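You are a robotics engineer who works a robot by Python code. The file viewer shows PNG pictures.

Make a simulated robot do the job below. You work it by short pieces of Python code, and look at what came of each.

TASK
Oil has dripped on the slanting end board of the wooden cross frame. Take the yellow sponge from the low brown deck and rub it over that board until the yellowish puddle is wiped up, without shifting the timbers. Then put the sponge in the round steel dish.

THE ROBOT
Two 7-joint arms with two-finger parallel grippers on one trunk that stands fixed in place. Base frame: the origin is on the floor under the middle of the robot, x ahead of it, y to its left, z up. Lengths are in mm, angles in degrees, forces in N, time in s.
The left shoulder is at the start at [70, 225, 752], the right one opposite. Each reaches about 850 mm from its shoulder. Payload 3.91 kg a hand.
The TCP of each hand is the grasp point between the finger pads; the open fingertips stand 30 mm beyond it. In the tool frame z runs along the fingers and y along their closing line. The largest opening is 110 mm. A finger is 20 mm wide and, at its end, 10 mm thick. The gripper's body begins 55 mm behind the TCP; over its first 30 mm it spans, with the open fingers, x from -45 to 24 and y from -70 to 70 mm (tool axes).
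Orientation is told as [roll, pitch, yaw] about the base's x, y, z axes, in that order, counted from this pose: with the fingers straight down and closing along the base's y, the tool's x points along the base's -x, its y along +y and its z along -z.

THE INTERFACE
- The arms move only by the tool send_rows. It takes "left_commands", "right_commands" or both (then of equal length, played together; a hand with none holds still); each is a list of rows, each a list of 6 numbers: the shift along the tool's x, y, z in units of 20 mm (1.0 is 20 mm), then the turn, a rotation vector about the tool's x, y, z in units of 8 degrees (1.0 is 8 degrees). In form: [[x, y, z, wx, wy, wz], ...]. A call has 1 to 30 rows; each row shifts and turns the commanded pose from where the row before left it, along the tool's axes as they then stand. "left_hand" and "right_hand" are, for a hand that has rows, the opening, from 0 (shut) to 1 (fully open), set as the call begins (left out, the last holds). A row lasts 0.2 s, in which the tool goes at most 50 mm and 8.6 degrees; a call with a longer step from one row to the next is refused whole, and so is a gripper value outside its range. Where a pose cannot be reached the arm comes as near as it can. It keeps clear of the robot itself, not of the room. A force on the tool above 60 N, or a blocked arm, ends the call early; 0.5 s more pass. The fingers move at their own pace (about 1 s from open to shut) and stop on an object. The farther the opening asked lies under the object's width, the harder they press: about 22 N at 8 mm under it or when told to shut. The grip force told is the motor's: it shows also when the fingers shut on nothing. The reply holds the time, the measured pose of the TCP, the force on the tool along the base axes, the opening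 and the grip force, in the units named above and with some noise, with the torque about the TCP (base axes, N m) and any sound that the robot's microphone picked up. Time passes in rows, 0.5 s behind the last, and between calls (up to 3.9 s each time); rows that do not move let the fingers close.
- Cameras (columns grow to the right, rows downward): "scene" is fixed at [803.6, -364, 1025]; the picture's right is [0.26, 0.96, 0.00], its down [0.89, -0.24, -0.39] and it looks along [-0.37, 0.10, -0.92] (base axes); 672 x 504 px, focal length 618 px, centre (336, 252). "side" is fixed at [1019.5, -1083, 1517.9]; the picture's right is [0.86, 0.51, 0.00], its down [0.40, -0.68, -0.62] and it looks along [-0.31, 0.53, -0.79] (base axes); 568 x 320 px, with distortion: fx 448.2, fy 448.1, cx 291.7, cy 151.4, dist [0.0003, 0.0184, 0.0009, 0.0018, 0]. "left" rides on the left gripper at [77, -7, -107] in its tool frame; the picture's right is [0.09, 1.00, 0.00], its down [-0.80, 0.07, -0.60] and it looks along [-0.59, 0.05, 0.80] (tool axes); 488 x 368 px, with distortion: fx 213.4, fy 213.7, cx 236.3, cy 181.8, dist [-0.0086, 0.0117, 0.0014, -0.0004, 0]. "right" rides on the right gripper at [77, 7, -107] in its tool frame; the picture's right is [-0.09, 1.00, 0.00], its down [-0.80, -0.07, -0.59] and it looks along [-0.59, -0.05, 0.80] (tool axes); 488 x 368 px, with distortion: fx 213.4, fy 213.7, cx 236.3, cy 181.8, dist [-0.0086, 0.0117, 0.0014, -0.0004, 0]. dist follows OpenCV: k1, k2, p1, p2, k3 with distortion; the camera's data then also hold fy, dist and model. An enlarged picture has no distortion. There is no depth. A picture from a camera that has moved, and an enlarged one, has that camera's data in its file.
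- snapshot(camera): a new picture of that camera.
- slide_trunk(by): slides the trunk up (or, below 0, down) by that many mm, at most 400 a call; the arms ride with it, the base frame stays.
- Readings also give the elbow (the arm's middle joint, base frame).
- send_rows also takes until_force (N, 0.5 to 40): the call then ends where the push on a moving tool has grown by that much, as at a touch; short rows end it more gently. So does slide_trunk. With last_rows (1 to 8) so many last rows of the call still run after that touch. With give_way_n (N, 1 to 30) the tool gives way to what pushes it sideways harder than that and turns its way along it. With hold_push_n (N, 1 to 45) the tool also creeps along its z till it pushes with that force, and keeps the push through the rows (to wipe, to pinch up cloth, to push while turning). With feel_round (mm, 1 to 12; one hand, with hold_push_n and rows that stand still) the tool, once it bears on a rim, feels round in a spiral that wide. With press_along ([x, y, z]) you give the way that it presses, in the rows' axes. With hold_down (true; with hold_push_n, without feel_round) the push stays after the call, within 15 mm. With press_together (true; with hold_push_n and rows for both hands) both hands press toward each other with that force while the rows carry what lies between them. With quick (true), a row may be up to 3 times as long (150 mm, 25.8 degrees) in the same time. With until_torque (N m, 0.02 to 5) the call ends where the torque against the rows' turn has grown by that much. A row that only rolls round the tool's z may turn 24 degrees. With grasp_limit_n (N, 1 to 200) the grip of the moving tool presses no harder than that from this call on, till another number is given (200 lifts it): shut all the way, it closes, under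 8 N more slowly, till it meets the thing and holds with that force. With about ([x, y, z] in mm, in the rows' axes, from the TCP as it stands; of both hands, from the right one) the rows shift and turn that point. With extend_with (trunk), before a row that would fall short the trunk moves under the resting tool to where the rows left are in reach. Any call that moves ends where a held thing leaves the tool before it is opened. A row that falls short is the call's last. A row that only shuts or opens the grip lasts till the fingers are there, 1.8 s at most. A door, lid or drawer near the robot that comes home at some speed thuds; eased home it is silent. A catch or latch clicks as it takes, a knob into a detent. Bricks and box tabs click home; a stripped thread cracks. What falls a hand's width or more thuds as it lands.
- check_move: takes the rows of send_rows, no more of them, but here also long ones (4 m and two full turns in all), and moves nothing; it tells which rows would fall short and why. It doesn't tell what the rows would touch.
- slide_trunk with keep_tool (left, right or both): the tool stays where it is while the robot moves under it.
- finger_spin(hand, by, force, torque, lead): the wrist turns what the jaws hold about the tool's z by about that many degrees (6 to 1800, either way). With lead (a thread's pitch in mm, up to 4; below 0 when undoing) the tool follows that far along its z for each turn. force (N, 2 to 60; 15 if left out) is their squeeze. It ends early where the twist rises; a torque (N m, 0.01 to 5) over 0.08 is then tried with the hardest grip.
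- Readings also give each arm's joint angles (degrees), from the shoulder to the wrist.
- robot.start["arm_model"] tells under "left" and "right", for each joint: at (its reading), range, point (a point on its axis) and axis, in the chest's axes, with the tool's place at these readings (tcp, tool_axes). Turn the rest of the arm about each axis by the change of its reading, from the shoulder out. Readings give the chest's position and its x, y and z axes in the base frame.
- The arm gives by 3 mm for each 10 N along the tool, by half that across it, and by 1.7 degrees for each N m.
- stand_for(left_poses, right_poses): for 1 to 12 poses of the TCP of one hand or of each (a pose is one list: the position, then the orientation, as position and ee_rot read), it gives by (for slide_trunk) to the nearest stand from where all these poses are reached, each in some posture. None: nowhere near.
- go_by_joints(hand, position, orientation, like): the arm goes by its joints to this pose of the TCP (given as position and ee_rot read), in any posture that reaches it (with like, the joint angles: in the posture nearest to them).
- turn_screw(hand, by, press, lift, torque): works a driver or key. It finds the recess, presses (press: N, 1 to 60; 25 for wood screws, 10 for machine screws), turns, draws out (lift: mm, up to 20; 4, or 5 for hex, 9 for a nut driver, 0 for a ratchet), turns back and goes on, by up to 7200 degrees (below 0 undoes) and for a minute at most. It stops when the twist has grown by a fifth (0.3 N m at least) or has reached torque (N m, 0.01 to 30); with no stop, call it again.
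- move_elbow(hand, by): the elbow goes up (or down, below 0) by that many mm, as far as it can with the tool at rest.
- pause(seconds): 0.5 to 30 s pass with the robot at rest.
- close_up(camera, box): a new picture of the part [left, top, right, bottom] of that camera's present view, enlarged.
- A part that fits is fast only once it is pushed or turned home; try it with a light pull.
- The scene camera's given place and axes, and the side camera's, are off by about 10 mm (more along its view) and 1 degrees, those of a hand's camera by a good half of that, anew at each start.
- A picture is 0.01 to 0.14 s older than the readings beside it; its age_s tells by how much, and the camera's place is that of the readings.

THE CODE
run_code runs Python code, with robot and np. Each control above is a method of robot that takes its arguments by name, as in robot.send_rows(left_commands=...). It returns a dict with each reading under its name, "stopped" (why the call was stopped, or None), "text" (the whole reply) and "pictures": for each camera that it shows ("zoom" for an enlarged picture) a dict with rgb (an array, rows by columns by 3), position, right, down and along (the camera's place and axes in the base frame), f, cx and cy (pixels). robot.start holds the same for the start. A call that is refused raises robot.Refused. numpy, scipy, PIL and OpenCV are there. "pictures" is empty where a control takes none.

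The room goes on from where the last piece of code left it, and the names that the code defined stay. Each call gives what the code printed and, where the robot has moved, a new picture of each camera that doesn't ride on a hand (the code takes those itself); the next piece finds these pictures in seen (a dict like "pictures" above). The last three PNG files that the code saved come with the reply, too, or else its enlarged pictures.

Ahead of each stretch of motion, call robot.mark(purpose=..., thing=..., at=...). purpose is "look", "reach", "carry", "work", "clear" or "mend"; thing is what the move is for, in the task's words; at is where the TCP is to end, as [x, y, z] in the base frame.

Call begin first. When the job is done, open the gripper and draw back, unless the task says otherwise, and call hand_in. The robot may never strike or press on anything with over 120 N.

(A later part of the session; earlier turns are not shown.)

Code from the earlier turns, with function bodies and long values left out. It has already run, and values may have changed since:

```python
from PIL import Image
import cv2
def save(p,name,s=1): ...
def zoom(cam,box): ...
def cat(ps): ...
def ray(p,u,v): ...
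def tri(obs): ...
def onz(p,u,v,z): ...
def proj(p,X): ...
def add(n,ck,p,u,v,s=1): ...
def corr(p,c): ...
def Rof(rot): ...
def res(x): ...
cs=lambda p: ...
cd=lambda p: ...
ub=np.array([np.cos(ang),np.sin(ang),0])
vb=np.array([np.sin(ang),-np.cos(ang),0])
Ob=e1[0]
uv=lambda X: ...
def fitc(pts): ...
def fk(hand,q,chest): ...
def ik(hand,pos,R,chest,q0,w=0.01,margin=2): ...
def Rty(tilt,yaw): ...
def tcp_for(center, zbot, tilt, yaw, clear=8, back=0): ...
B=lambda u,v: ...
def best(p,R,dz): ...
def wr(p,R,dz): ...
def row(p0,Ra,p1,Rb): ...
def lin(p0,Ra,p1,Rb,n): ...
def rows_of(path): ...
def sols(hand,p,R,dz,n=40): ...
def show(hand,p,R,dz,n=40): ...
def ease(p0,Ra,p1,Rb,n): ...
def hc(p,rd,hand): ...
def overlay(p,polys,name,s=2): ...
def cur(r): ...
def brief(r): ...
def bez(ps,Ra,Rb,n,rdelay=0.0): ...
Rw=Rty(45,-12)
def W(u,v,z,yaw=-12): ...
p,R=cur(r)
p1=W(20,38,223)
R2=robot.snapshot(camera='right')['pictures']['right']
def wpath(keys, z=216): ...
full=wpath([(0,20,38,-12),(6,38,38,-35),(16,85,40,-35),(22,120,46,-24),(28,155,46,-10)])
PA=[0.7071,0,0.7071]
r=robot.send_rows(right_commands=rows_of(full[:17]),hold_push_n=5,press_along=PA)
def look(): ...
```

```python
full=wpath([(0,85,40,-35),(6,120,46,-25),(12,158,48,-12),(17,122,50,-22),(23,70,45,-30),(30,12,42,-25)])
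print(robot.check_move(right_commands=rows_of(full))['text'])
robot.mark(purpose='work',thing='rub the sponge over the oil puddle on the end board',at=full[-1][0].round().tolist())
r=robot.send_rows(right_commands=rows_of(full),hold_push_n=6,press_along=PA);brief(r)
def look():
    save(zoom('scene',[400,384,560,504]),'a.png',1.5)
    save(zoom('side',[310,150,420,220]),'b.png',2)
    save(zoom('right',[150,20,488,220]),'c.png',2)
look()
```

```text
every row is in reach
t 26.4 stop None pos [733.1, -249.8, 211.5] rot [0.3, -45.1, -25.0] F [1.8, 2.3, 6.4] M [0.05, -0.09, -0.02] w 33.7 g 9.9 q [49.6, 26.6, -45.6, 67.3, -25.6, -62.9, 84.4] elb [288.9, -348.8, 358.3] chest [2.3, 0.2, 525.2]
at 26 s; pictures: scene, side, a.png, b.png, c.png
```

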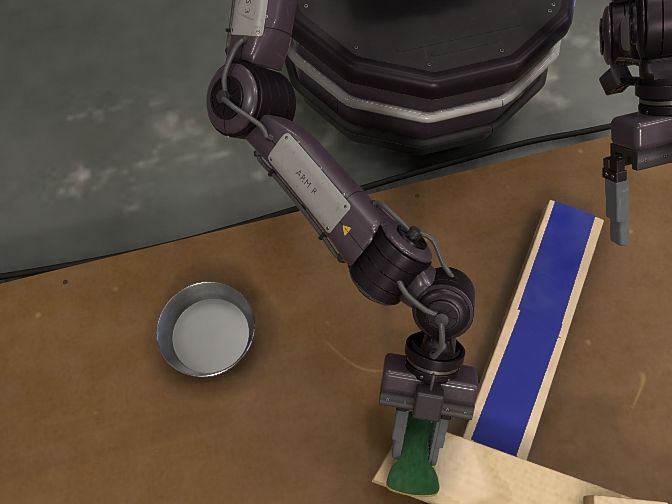

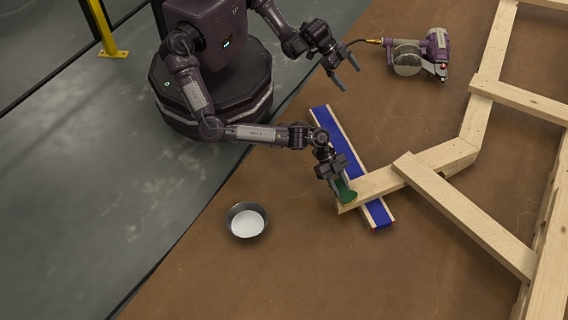

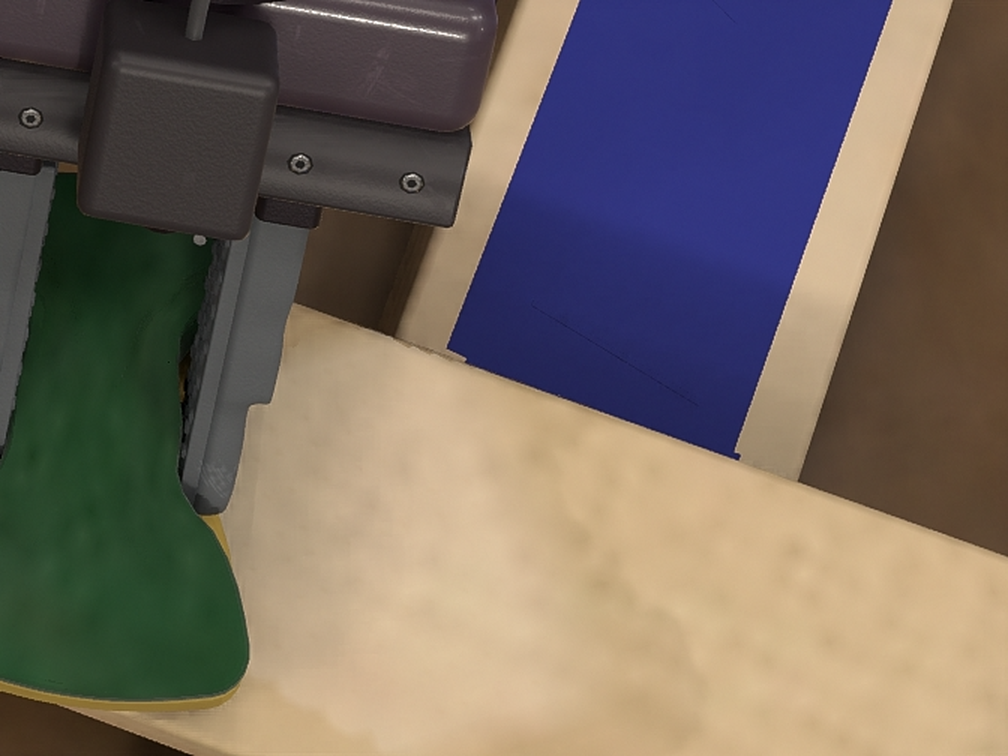

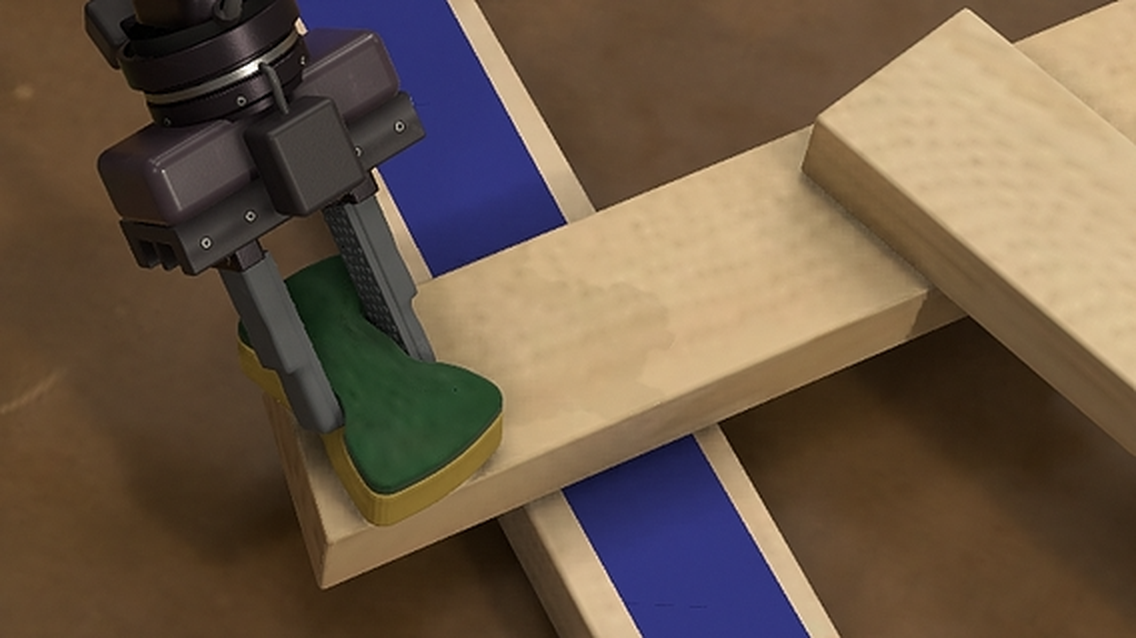

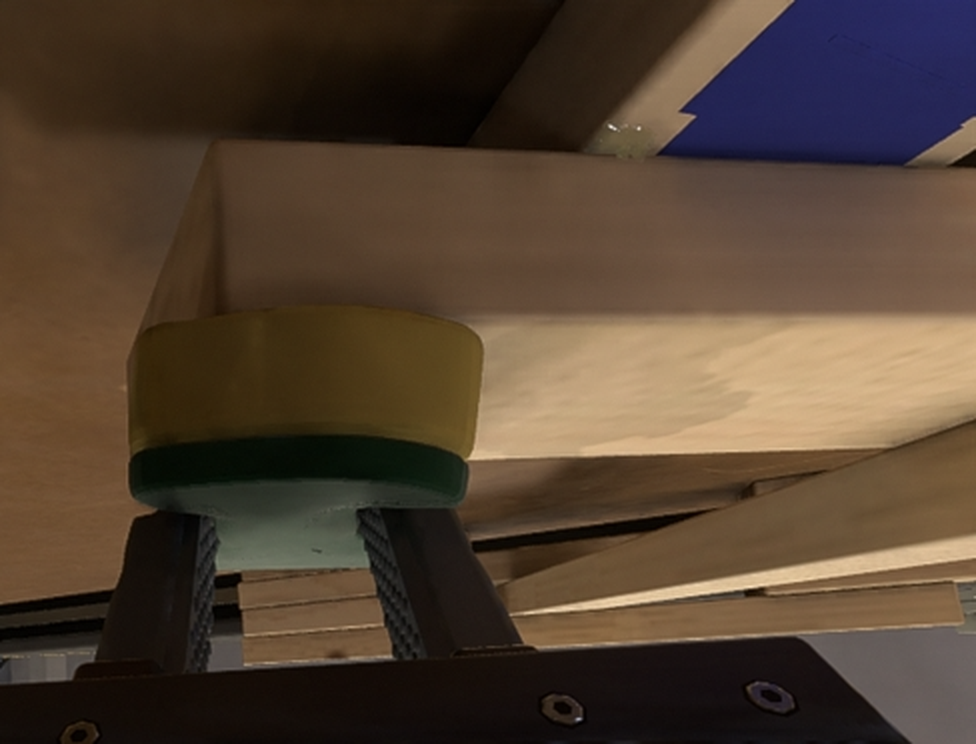

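```python
A1=[zoom('scene',[400,384,560,504]),zoom('side',[310,150,420,220]),zoom('right',[150,20,488,220]),zoom('left',[0,0,190,135])]
full=wpath([(0,12,42,-25),(8,95,40,-26),(15,158,44,-13),(22,95,46,-25),(30,12,42,-25)])
print(robot.check_move(right_commands=rows_of(full))['text'])
r=robot.send_rows(right_commands=rows_of(full),hold_push_n=6,press_along=PA);brief(r)
look()
```

```text
every row is in reach
t 32.8 stop None pos [733.3, -249.7, 211.8] rot [0.5, -44.9, -24.9] F [2.4, 3.1, 5.0] M [0.07, -0.13, 0.02] w 33.7 g 9.4 q [48.1, 25.8, -43.2, 67.6, -23.0, -63.6, 80.3] elb [287.1, -343.5, 353.9] chest [2.3, 0.2, 525.2]
at 33 s; pictures: scene, side, a.png, b.png, c.png
```

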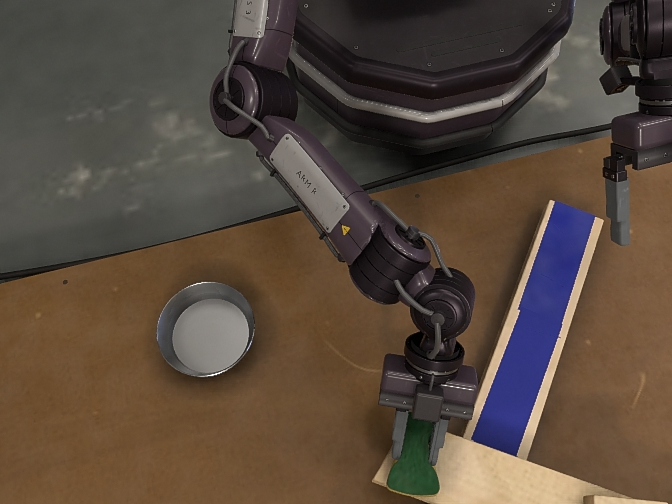

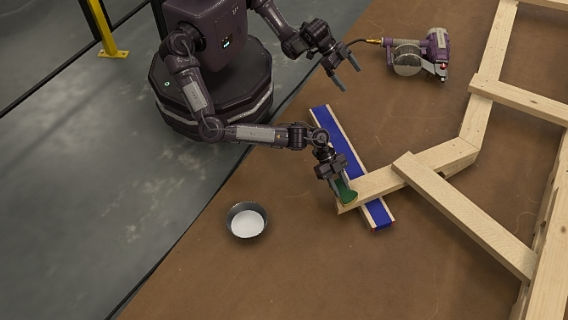

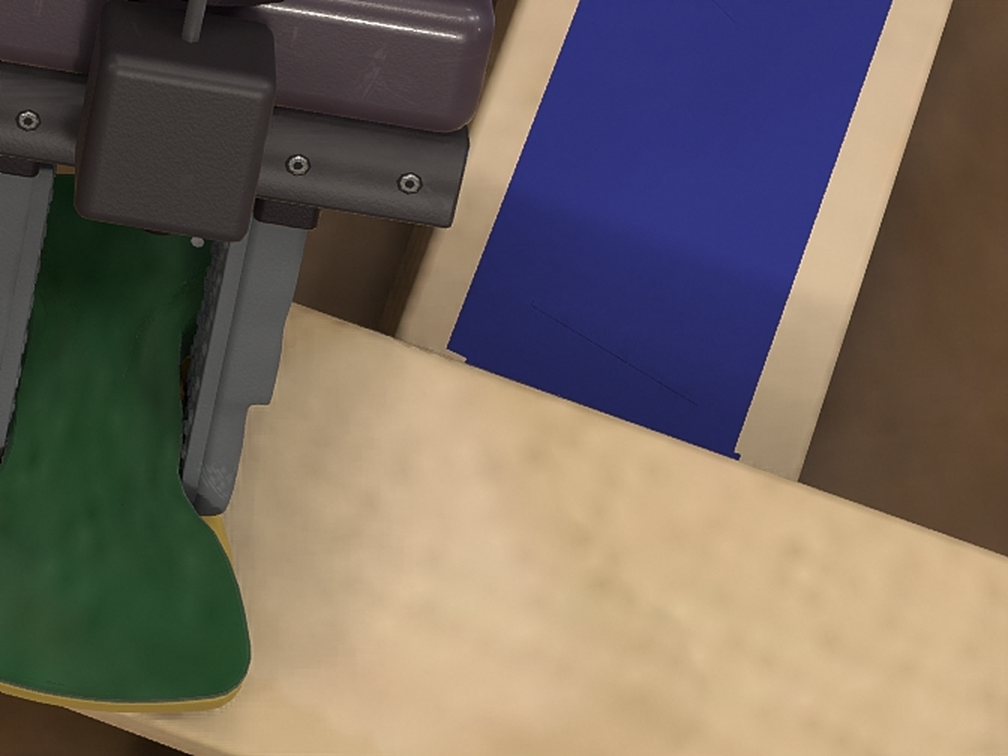

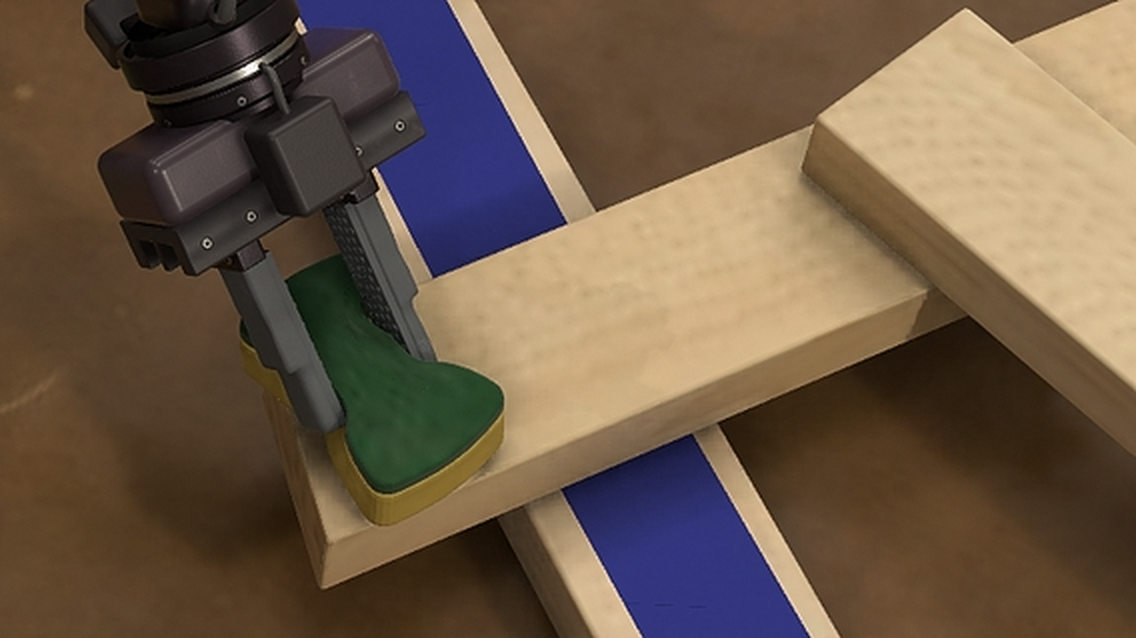

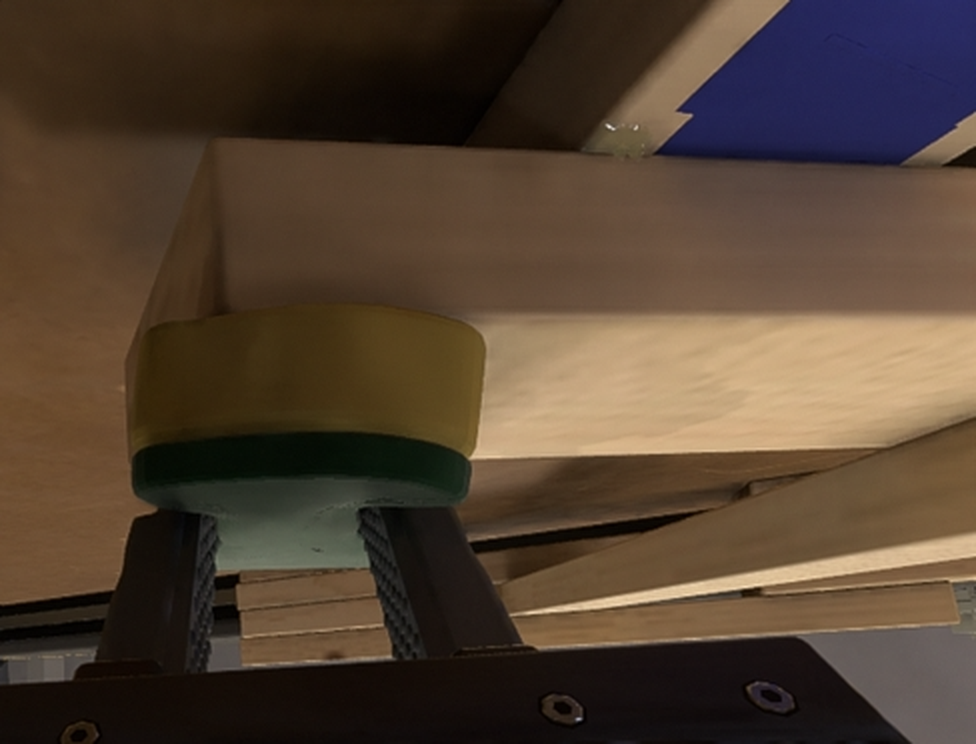

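```python
def grab(): return [zoom('scene',[400,384,560,504]),zoom('side',[310,150,420,220]),zoom('right',[150,20,488,220]),zoom('left',[0,0,190,135])]
A2=grab()
def rect(p,s=2.5):
    us,vs=np.meshgrid(np.arange(-25,225,1/s),np.arange(-8,98,1/s))
    X=Ob+us[...,None]*ub+vs[...,None]*vb
    q=proj(p,X.reshape(-1,3)).reshape(*us.shape,2).astype(np.float32)
    return cv2.remap(p['rgb'],q[...,0],q[...,1],cv2.INTER_LINEAR)
def panel(A,rd):
    o=[]
    for p in(cs(A[0]),cd(A[1]),hc(A[2],rd,'right'),hc(A[3],rd,'left')):
        im=rect(p).astype(float);ref=np.median(im[50:210,470:550].reshape(-1,3),0)
        o.append(np.clip(150+(im/ref-1)*700,0,255).astype(np.uint8))
    return np.concatenate(o,0)
Image.fromarray(np.concatenate([panel(A1,r),panel(A2,r)],1)).save('a.png')
```

```text
at 33 s; pictures: a.png
```

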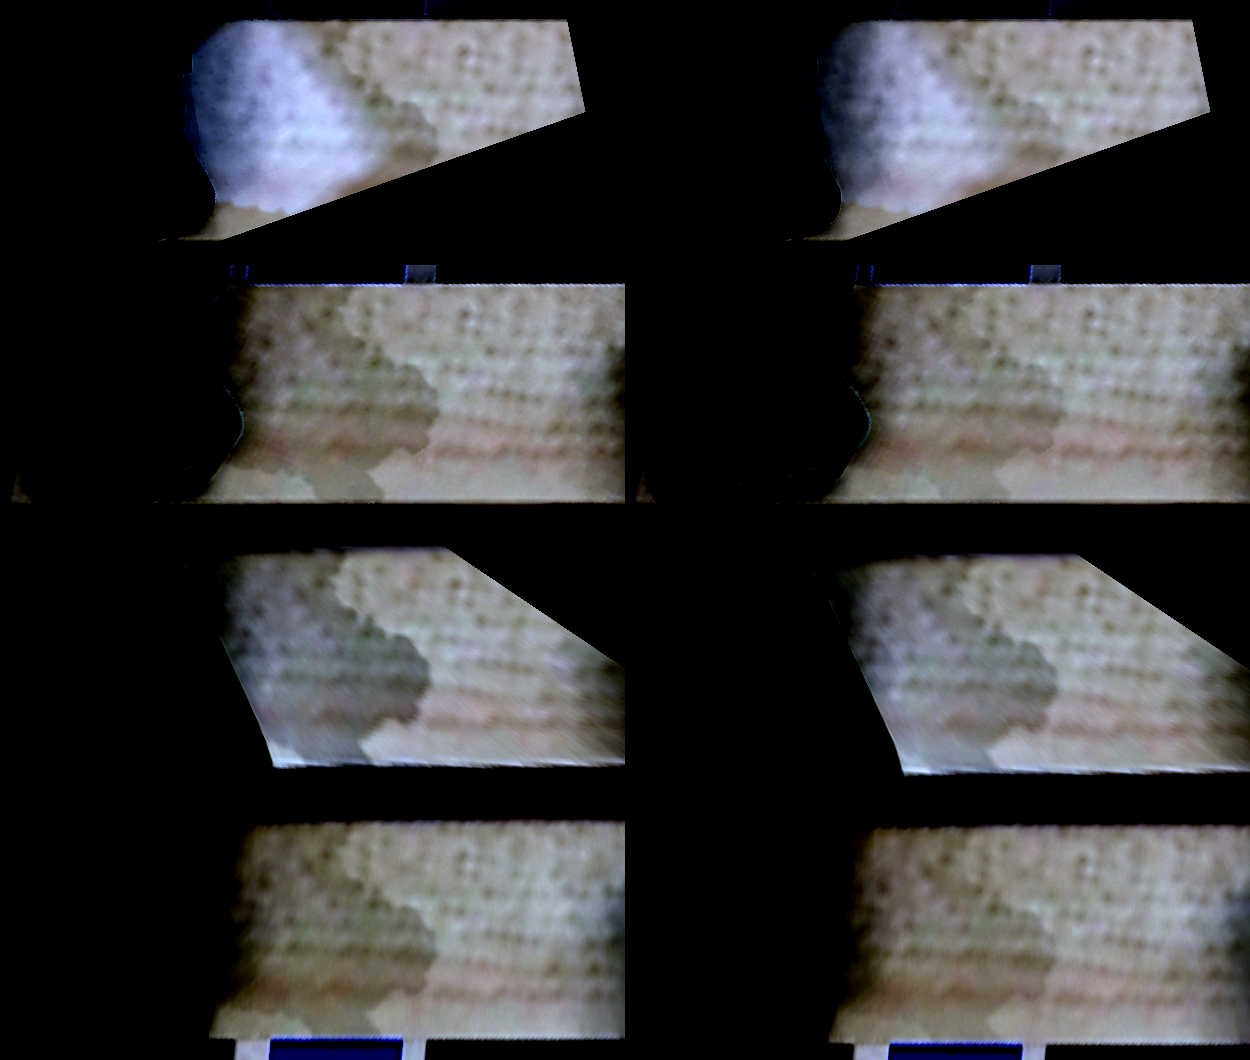

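```python
full=wpath([(0,12,42,-25),(8,95,42,-26),(15,156,47,-13),(22,95,44,-25),(30,12,42,-25)])
r=robot.send_rows(right_commands=rows_of(full),hold_push_n=6,press_along=PA);brief(r)
A3=grab()
Image.fromarray(np.concatenate([panel(A2,r),panel(A3,r)],1)).save('a.png')
save(A3[1],'b.png',2);save(A3[2],'c.png',2)
```

```text
t 39.3 stop None pos [733.4, -250.0, 211.9] rot [0.5, -44.9, -24.9] F [2.0, 3.4, 5.9] M [0.14, -0.09, 0.02] w 33.7 g 9.6 q [46.7, 25.0, -41.3, 68.0, -20.2, -64.2, 76.5] elb [281.5, -342.8, 345.1] chest [2.3, 0.2, 525.2]
at 39 s; pictures: scene, side, a.png, b.png, c.png
```

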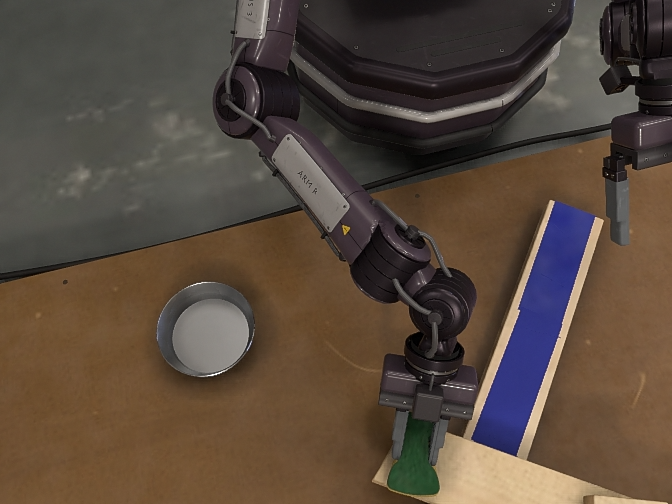

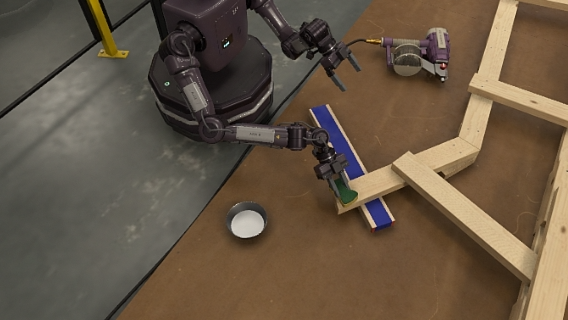

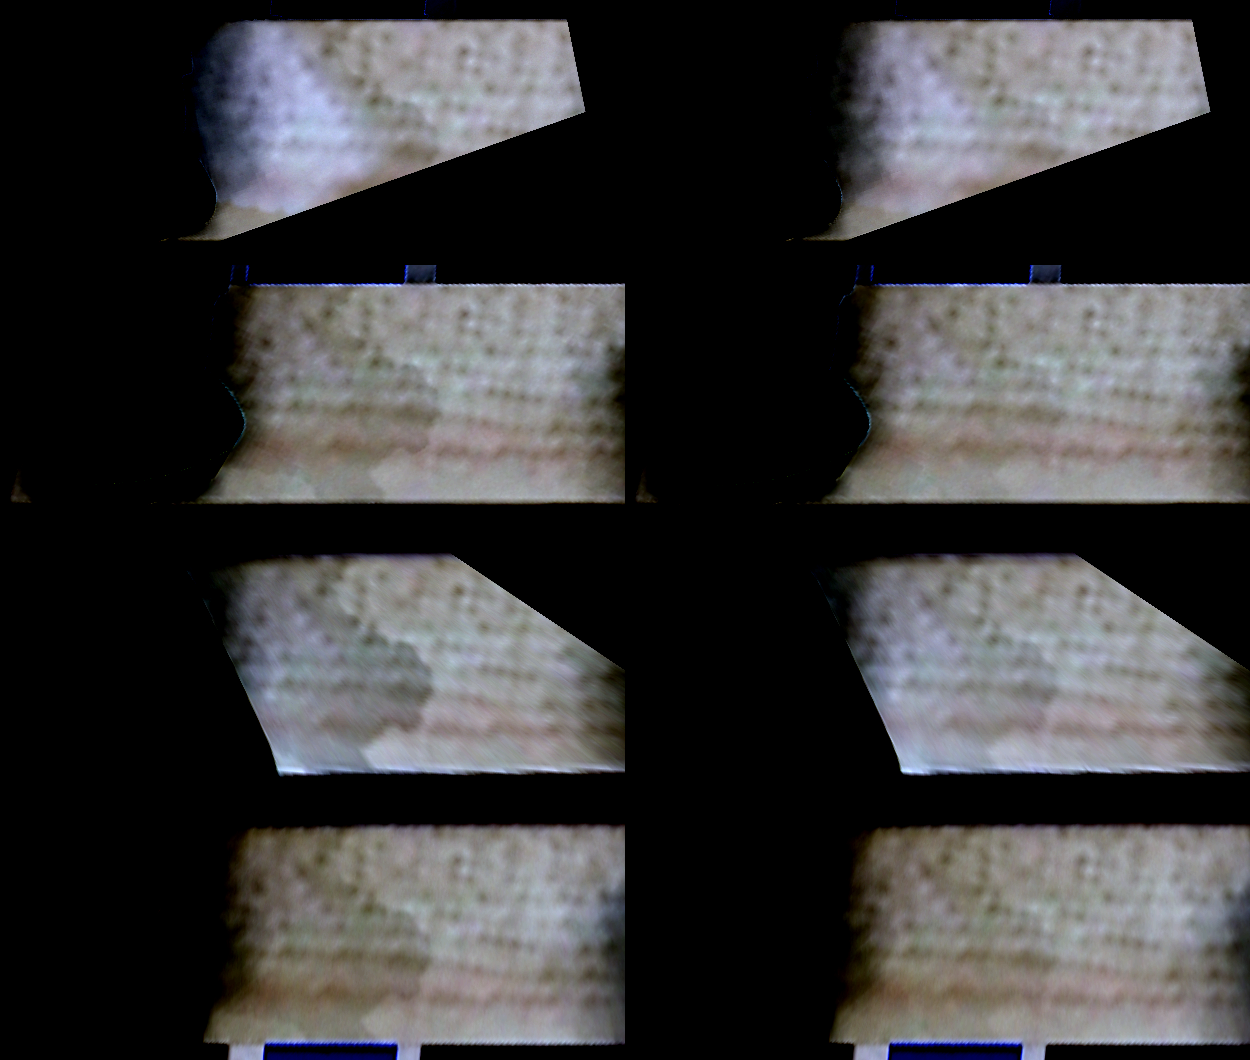

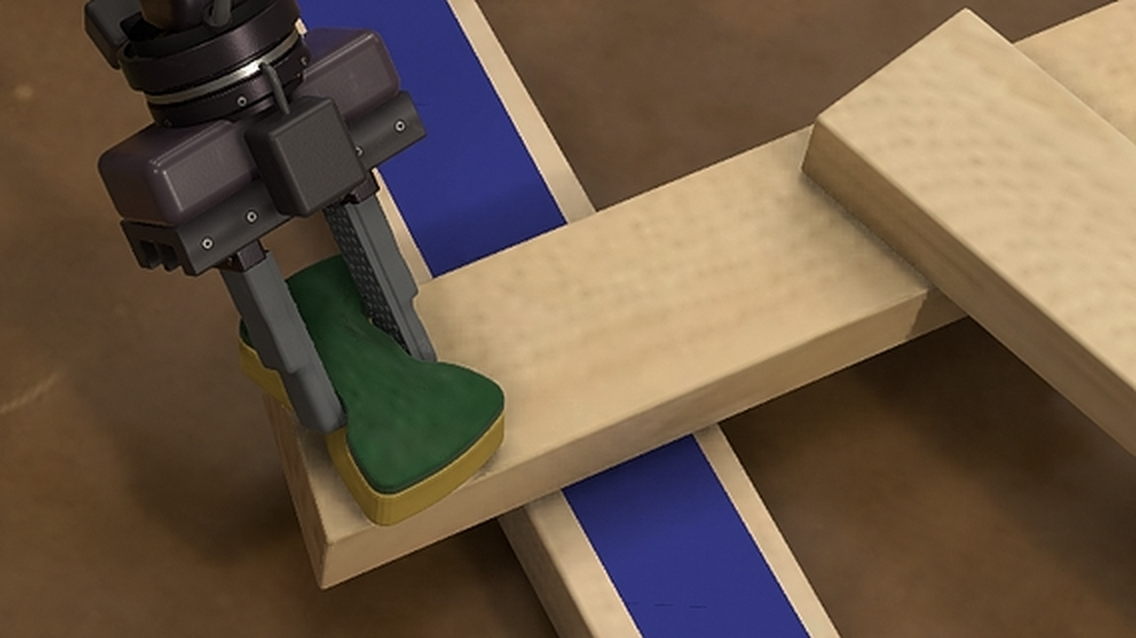

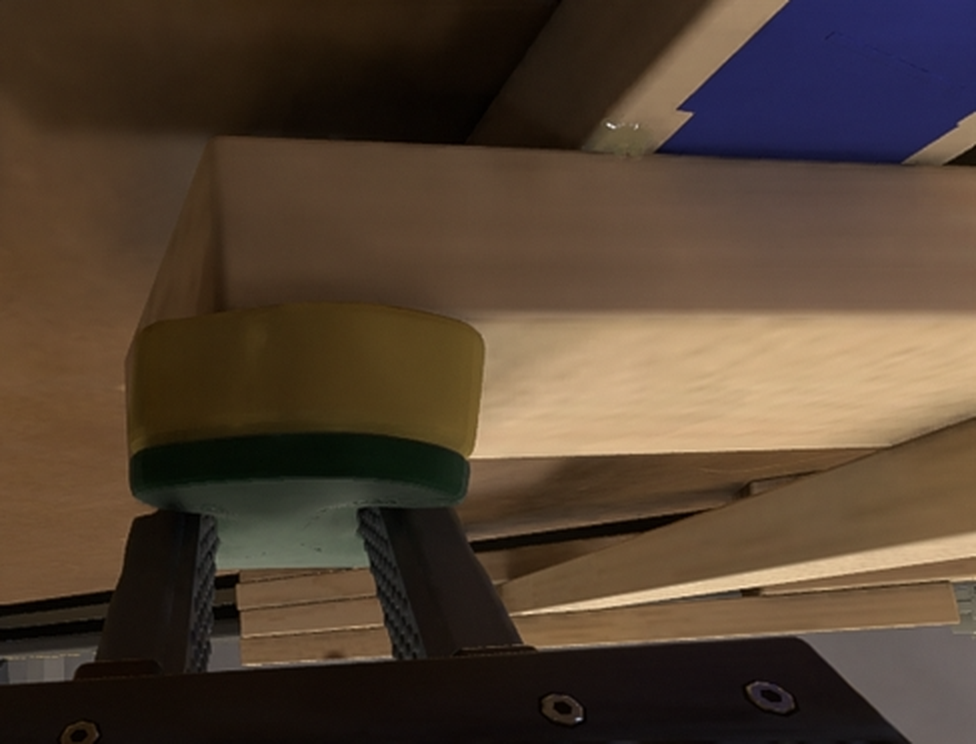

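```python
Zq=zoom('right',[325,35,407,97]);save(Zq,'a.png',2)
Zw=robot.snapshot(camera='right')['pictures']['right']
Image.fromarray(Zw['rgb']).resize((976,736),Image.LANCZOS).point(lambda v:int(255*(v/255)**0.6)).save('b.png')
save(zoom('side',[345,185,417,235]),'c.png',2)
p=hc(A3[2],r,'right')
for u,v in[(585,150),(612,121),(645,128),(648,152),(625,153),(692,113),(905,163)]:
    print(uv(onz(p,u/2,v/2,135)))
```

```text
[73.57  2.88]
[74.3  -4.19]
[82.34 -2.96]
[87.67  2.76]
[82.81  3.24]
[89.22 -6.76]
[150.28   3.01]
at 39 s; pictures: a.png, b.png, c.png
```

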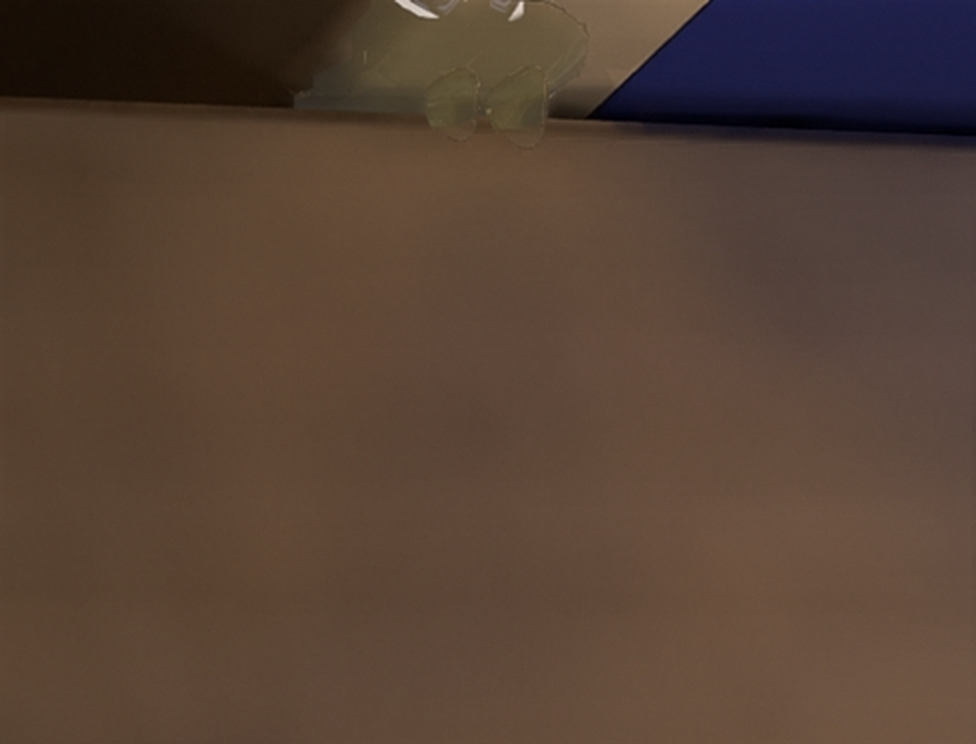

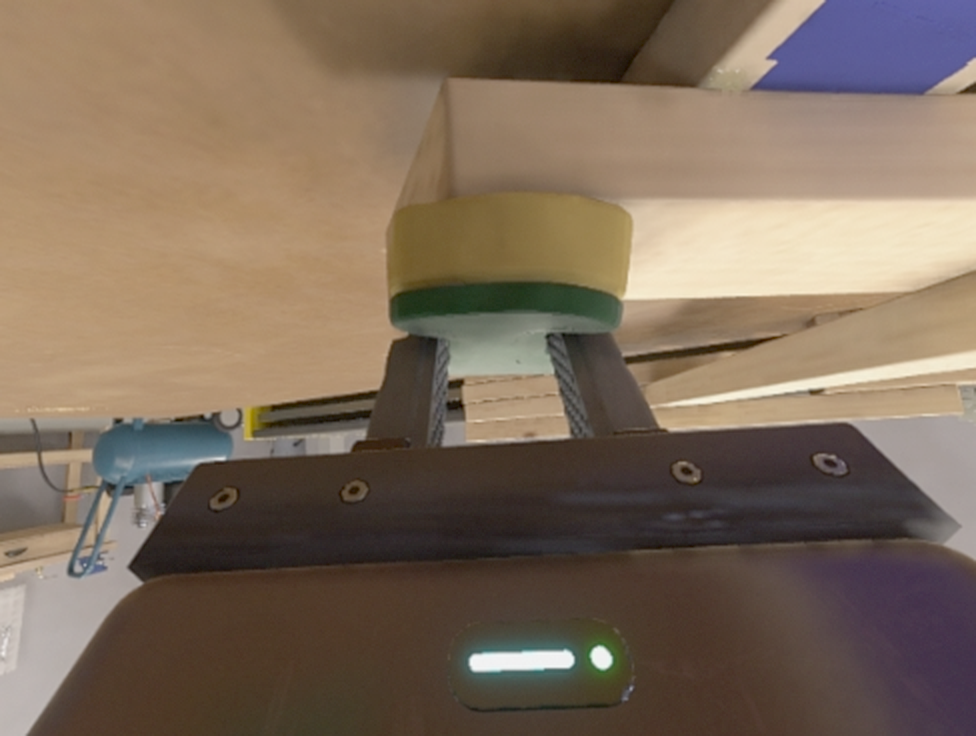

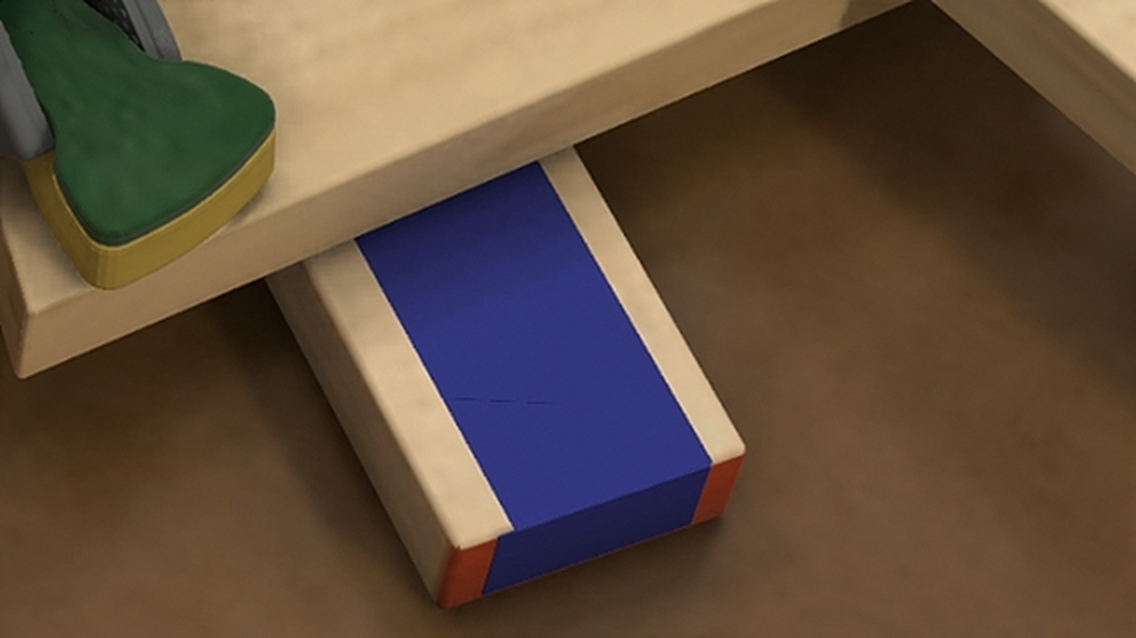

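```python
p,R=cur(r);f=np.array([np.cos(np.radians(-25)),np.sin(np.radians(-25)),0]);s=np.array([-f[1],f[0],0])
for u,v in[(385,526),(440,497),(480,467),(500,443)]:
    X=onz(cd(A3[1]),u/2,v/2,173.5);print((X-p)@f,(X-p)@s,uv(X))
Rd=Rty(45,-34.5)
p0=W(12,42,211.5,-25)
pe=W(86,-57,181,-34.5)
path=bez([p0,p0+[0,0,28],W(86,-60,245,-34.5),W(86,-66,240,-34.5),pe],Rty(45,-25),Rd,12)
for q,Rq in path:
    y=np.arctan2(Rq[1,2],Rq[0,2]);ff=np.array([np.cos(y),np.sin(y),0])
    print(uv(q+66*ff).round(1),round(q[2]-217,1))
print(robot.check_move(right_commands=rows_of(path))['text'])
```

```text
62.78496576858812 -22.337031559199175 [ 0.34 90.88]
64.78287911403739 3.0054424730723697 [25.67 88.68]
63.17473365483739 24.155510875742095 [46.26 83.6 ]
59.2396591540345 37.4290948314675 [58.71 77.54]
[19.8 88.9] -5.5
[20.2 88. ] -1.0
[23.2 83.1] 4.9
[30.4 72.3] 11.1
[41.6 56. ] 16.2
[54.7 36.7] 19.2
[67.4 18. ] 19.3
[77.3  2.9] 15.8
[83.5 -6.8] 8.6
[ 86.3 -11.2] -1.9
[ 86.8 -11.9] -14.3
[ 86.4 -10.8] -26.7
[86.  -9.4] -36.0
every row is in reach
at 39 s; pictures: scene, side
```

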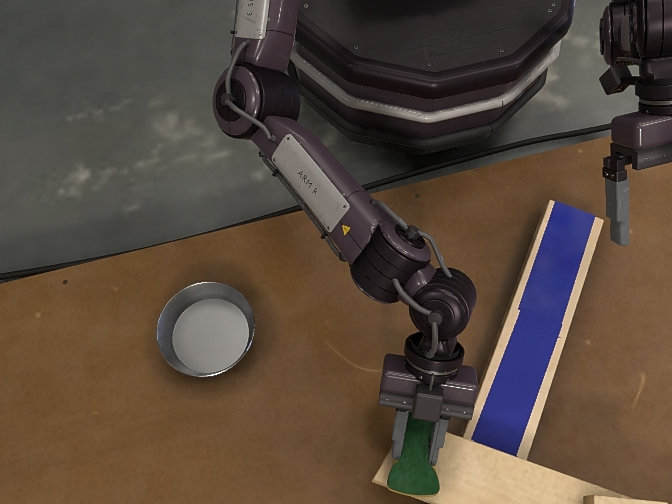

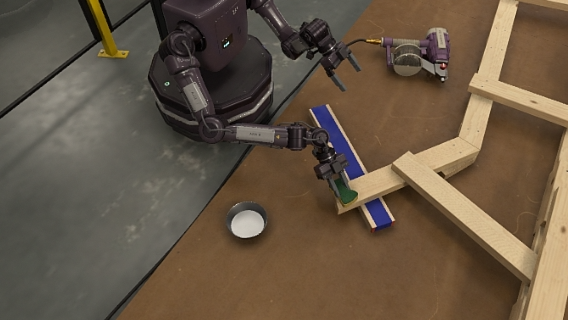

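```python
robot.mark(purpose='mend',thing='oil drop that ran off the end board',at=W(86,-45,175,-34.5).round().tolist())
r=robot.send_rows(right_commands=rows_of(path));brief(r)
if r['stopped'] is None and np.linalg.norm(r['right_force'])<6:
    dab=wpath([(0,86,-57,-34.5),(2,86,-54,-34.5),(6,86,-44,-34.5),(10,94,-44,-34.5)])
    r=robot.send_rows(right_commands=rows_of(dab),hold_push_n=5,press_along=PA);brief(r)
save(zoom('scene',[360,369,540,504]),'a.png',1.5)
save(zoom('side',[310,150,420,220]),'b.png',2)
```

```text
t 42.1 stop None pos [692.4, -130.3, 178.4] rot [0.0, -45.2, -34.1] F [-1.1, -1.2, 2.4] M [-0.02, 0.01, 0.02] w 33.6 g 8.2 q [48.8, 13.8, -57.2, 65.5, -6.6, -78.2, 86.2] elb [298.4, -282.0, 337.6] chest [2.5, 0.3, 525.2]
t 44.5 stop None pos [705.8, -131.6, 175.6] rot [-0.6, -45.0, -34.0] F [-4.0, -1.3, 5.1] M [-0.04, 0.09, -0.09] w 33.5 g 9.5 q [50.5, 11.6, -56.9, 60.2, -6.6, -76.1, 85.3] elb [306.5, -269.7, 346.7] chest [2.4, 0.3, 525.1]
at 44 s; pictures: scene, side, a.png, b.png
```

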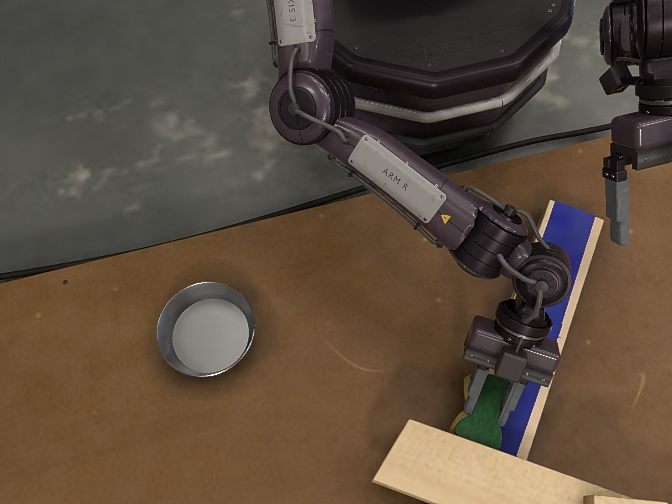

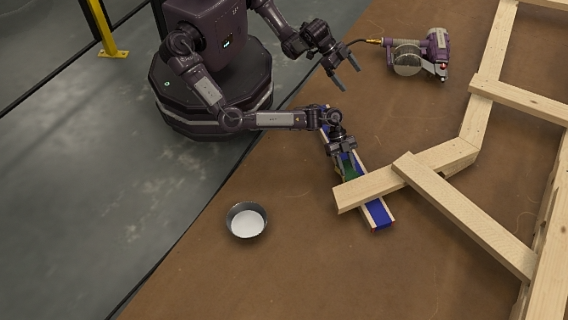

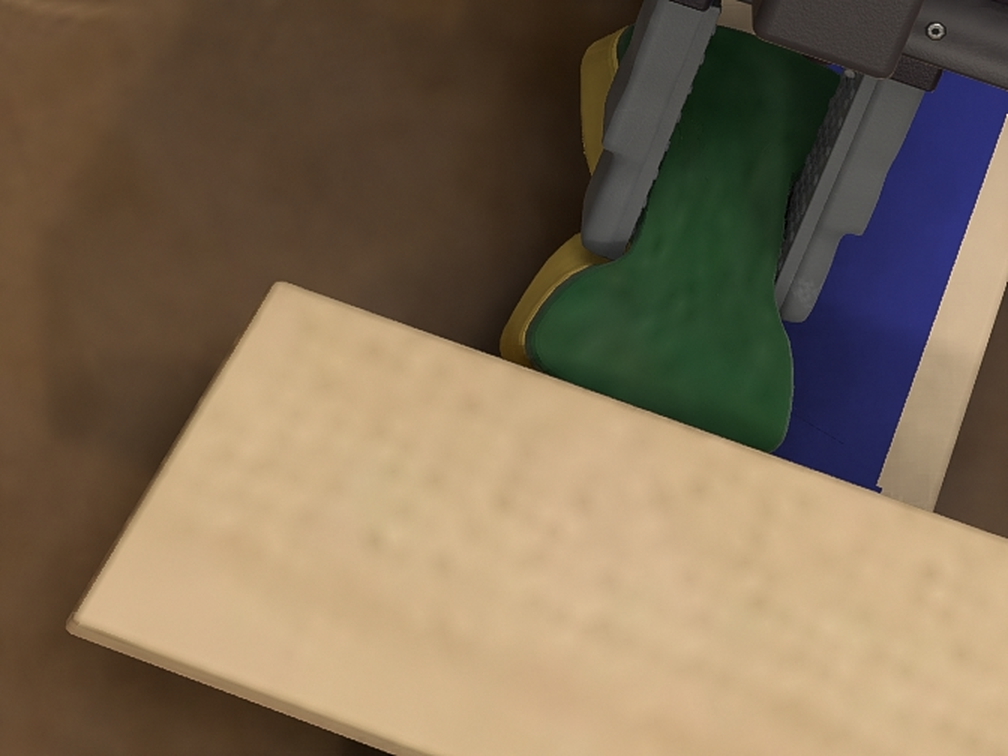

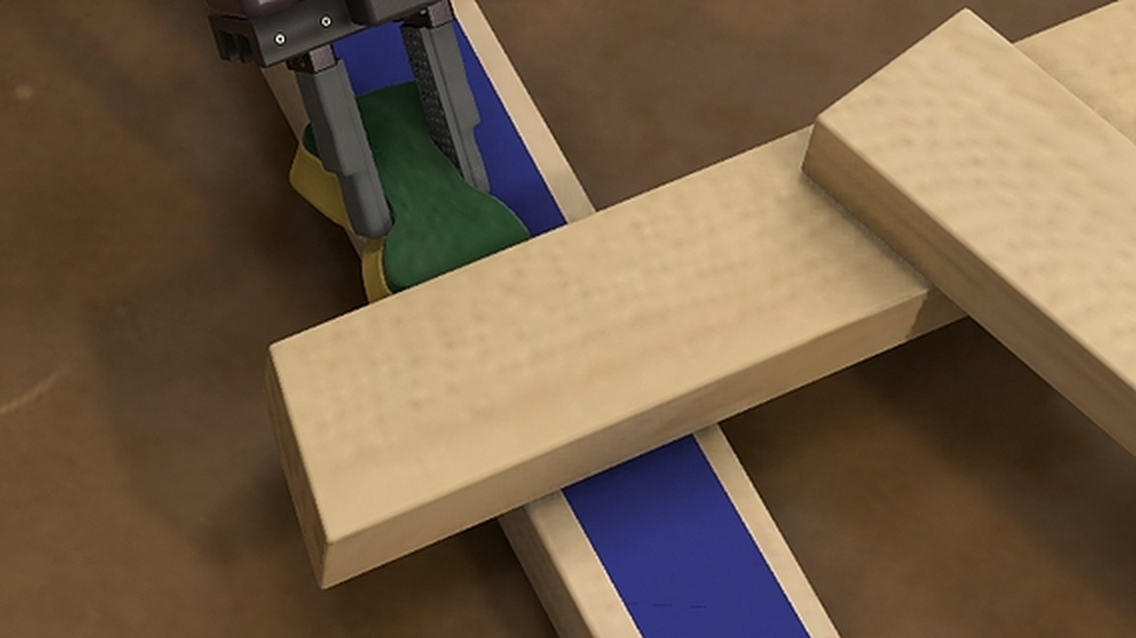

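```python
p0=W(94,-44,175,-34.5)
pd_=tcp_for([498.0,-490.3],100,45,-34.5,9,5);pd_[2]=151
path=bez([p0,p0-45*vb+[0,0,50],[600,-230,255],pd_+[0,0,105],pd_+[0,0,90],pd_+[0,0,45],pd_],Rd,Rd,20)
rr=np.array(rows_of(path));print(np.linalg.norm(rr[:,:3],axis=1)*20)
ok=True
for q,_ in path:
    fr=uv(q+66*vb);d=np.linalg.norm((q-pd_)[:2]);print(q.round(),fr.round(),round(d,1))
    if 4<d<135 and q[2]<188: ok=False
c=robot.check_move(right_commands=rr.tolist())['text'];print(c,ok)
if ok and 'every row' in c and np.linalg.norm(rr[:,:3],axis=1).max()<2.5:
    robot.mark(purpose='carry',thing='yellow sponge into the round steel dish',at=[round(pd_[0]),round(pd_[1]),142])
    r=robot.send_rows(right_commands=rr.tolist());brief(r)
    save(zoom('scene',[126,260,286,380]),'a.png',1.5)
    save(zoom('side',[195,180,302,245]),'b.png',2)
    save(zoom('left',[30,0,150,90]),'c.png',2)
```

```text
[ 8.64 11.79 16.27 23.25 32.12 41.09 48.19 51.82 51.19 46.5  38.85 29.99
 21.86 16.11 13.3  12.25 11.43 10.14  8.29  5.99]
[ 708. -133.  175.] [94.  4.] 413.5
[ 702. -130.  182.] [93. -2.] 412.6
[ 694. -131.  190.] [88. -8.] 408.1
[ 683. -137.  200.] [ 77. -15.] 397.0
[ 668. -151.  210.] [ 56. -19.] 377.1
[ 649. -175.  220.] [ 26. -21.] 347.0
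[ 626. -208.  229.] [-14. -21.] 307.0
[ 602. -249.  236.] [-62. -18.] 259.4
[ 577. -294.  240.] [-113.  -13.] 207.8
[ 553. -340.  242.] [-164.   -7.] 156.7
[ 531. -381.  241.] [-210.   -1.] 110.2
[ 514. -416.  237.] [-249.    4.] 71.6
[ 501. -442.  230.] [-277.    8.] 42.3
[ 492. -460.  221.] [-297.   11.] 22.4
[ 487. -471.  210.] [-309.   13.] 10.3
[ 485. -476.  199.] [-315.   14.] 4.0
[ 483. -479.  187.] [-318.   15.] 1.2
[ 483. -480.  175.] [-319.   15.] 0.3
[ 483. -480.  165.] [-319.   15.] 0.0
[ 483. -480.  157.] [-319.   15.] 0.0
[ 483. -480.  151.] [-319.   15.] 0.0
every row is in reach True
at 44 s; pictures: scene, side
```

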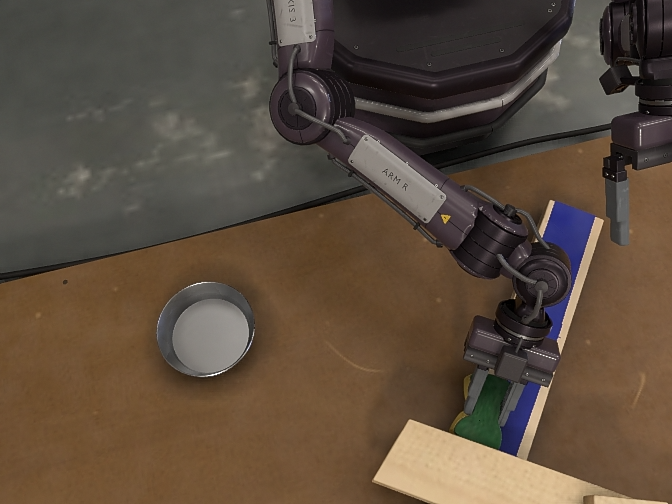

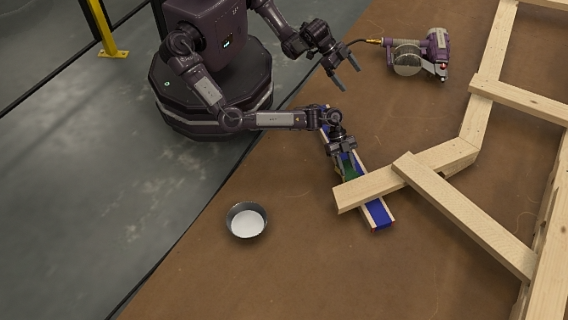

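```python
path=bez([p0,p0-45*vb+[0,0,50],[600,-230,255],pd_+[0,0,105],pd_+[0,0,90],pd_+[0,0,45],pd_],Rd,Rd,22)
robot.mark(purpose='carry',thing='yellow sponge into the round steel dish',at=[round(pd_[0]),round(pd_[1]),142])
r=robot.send_rows(right_commands=rows_of(path));brief(r)
save(zoom('scene',[126,260,286,380]),'a.png',1.5)
save(zoom('side',[195,180,302,245]),'b.png',2)
save(zoom('left',[30,0,150,90]),'c.png',2)
```

```text
t 49.3 stop None pos [484.2, -480.3, 151.6] rot [-0.4, -45.0, -33.8] F [0.3, 0.5, 0.5] M [0.01, 0.01, -0.02] w 32.8 g 8.1 q [-18.0, 35.7, 13.7, 107.4, -15.1, -56.0, 58.9] elb [14.2, -404.3, 289.9] chest [1.2, -0.5, 525.8]
at 49 s; pictures: scene, side, a.png, b.png, c.png
```

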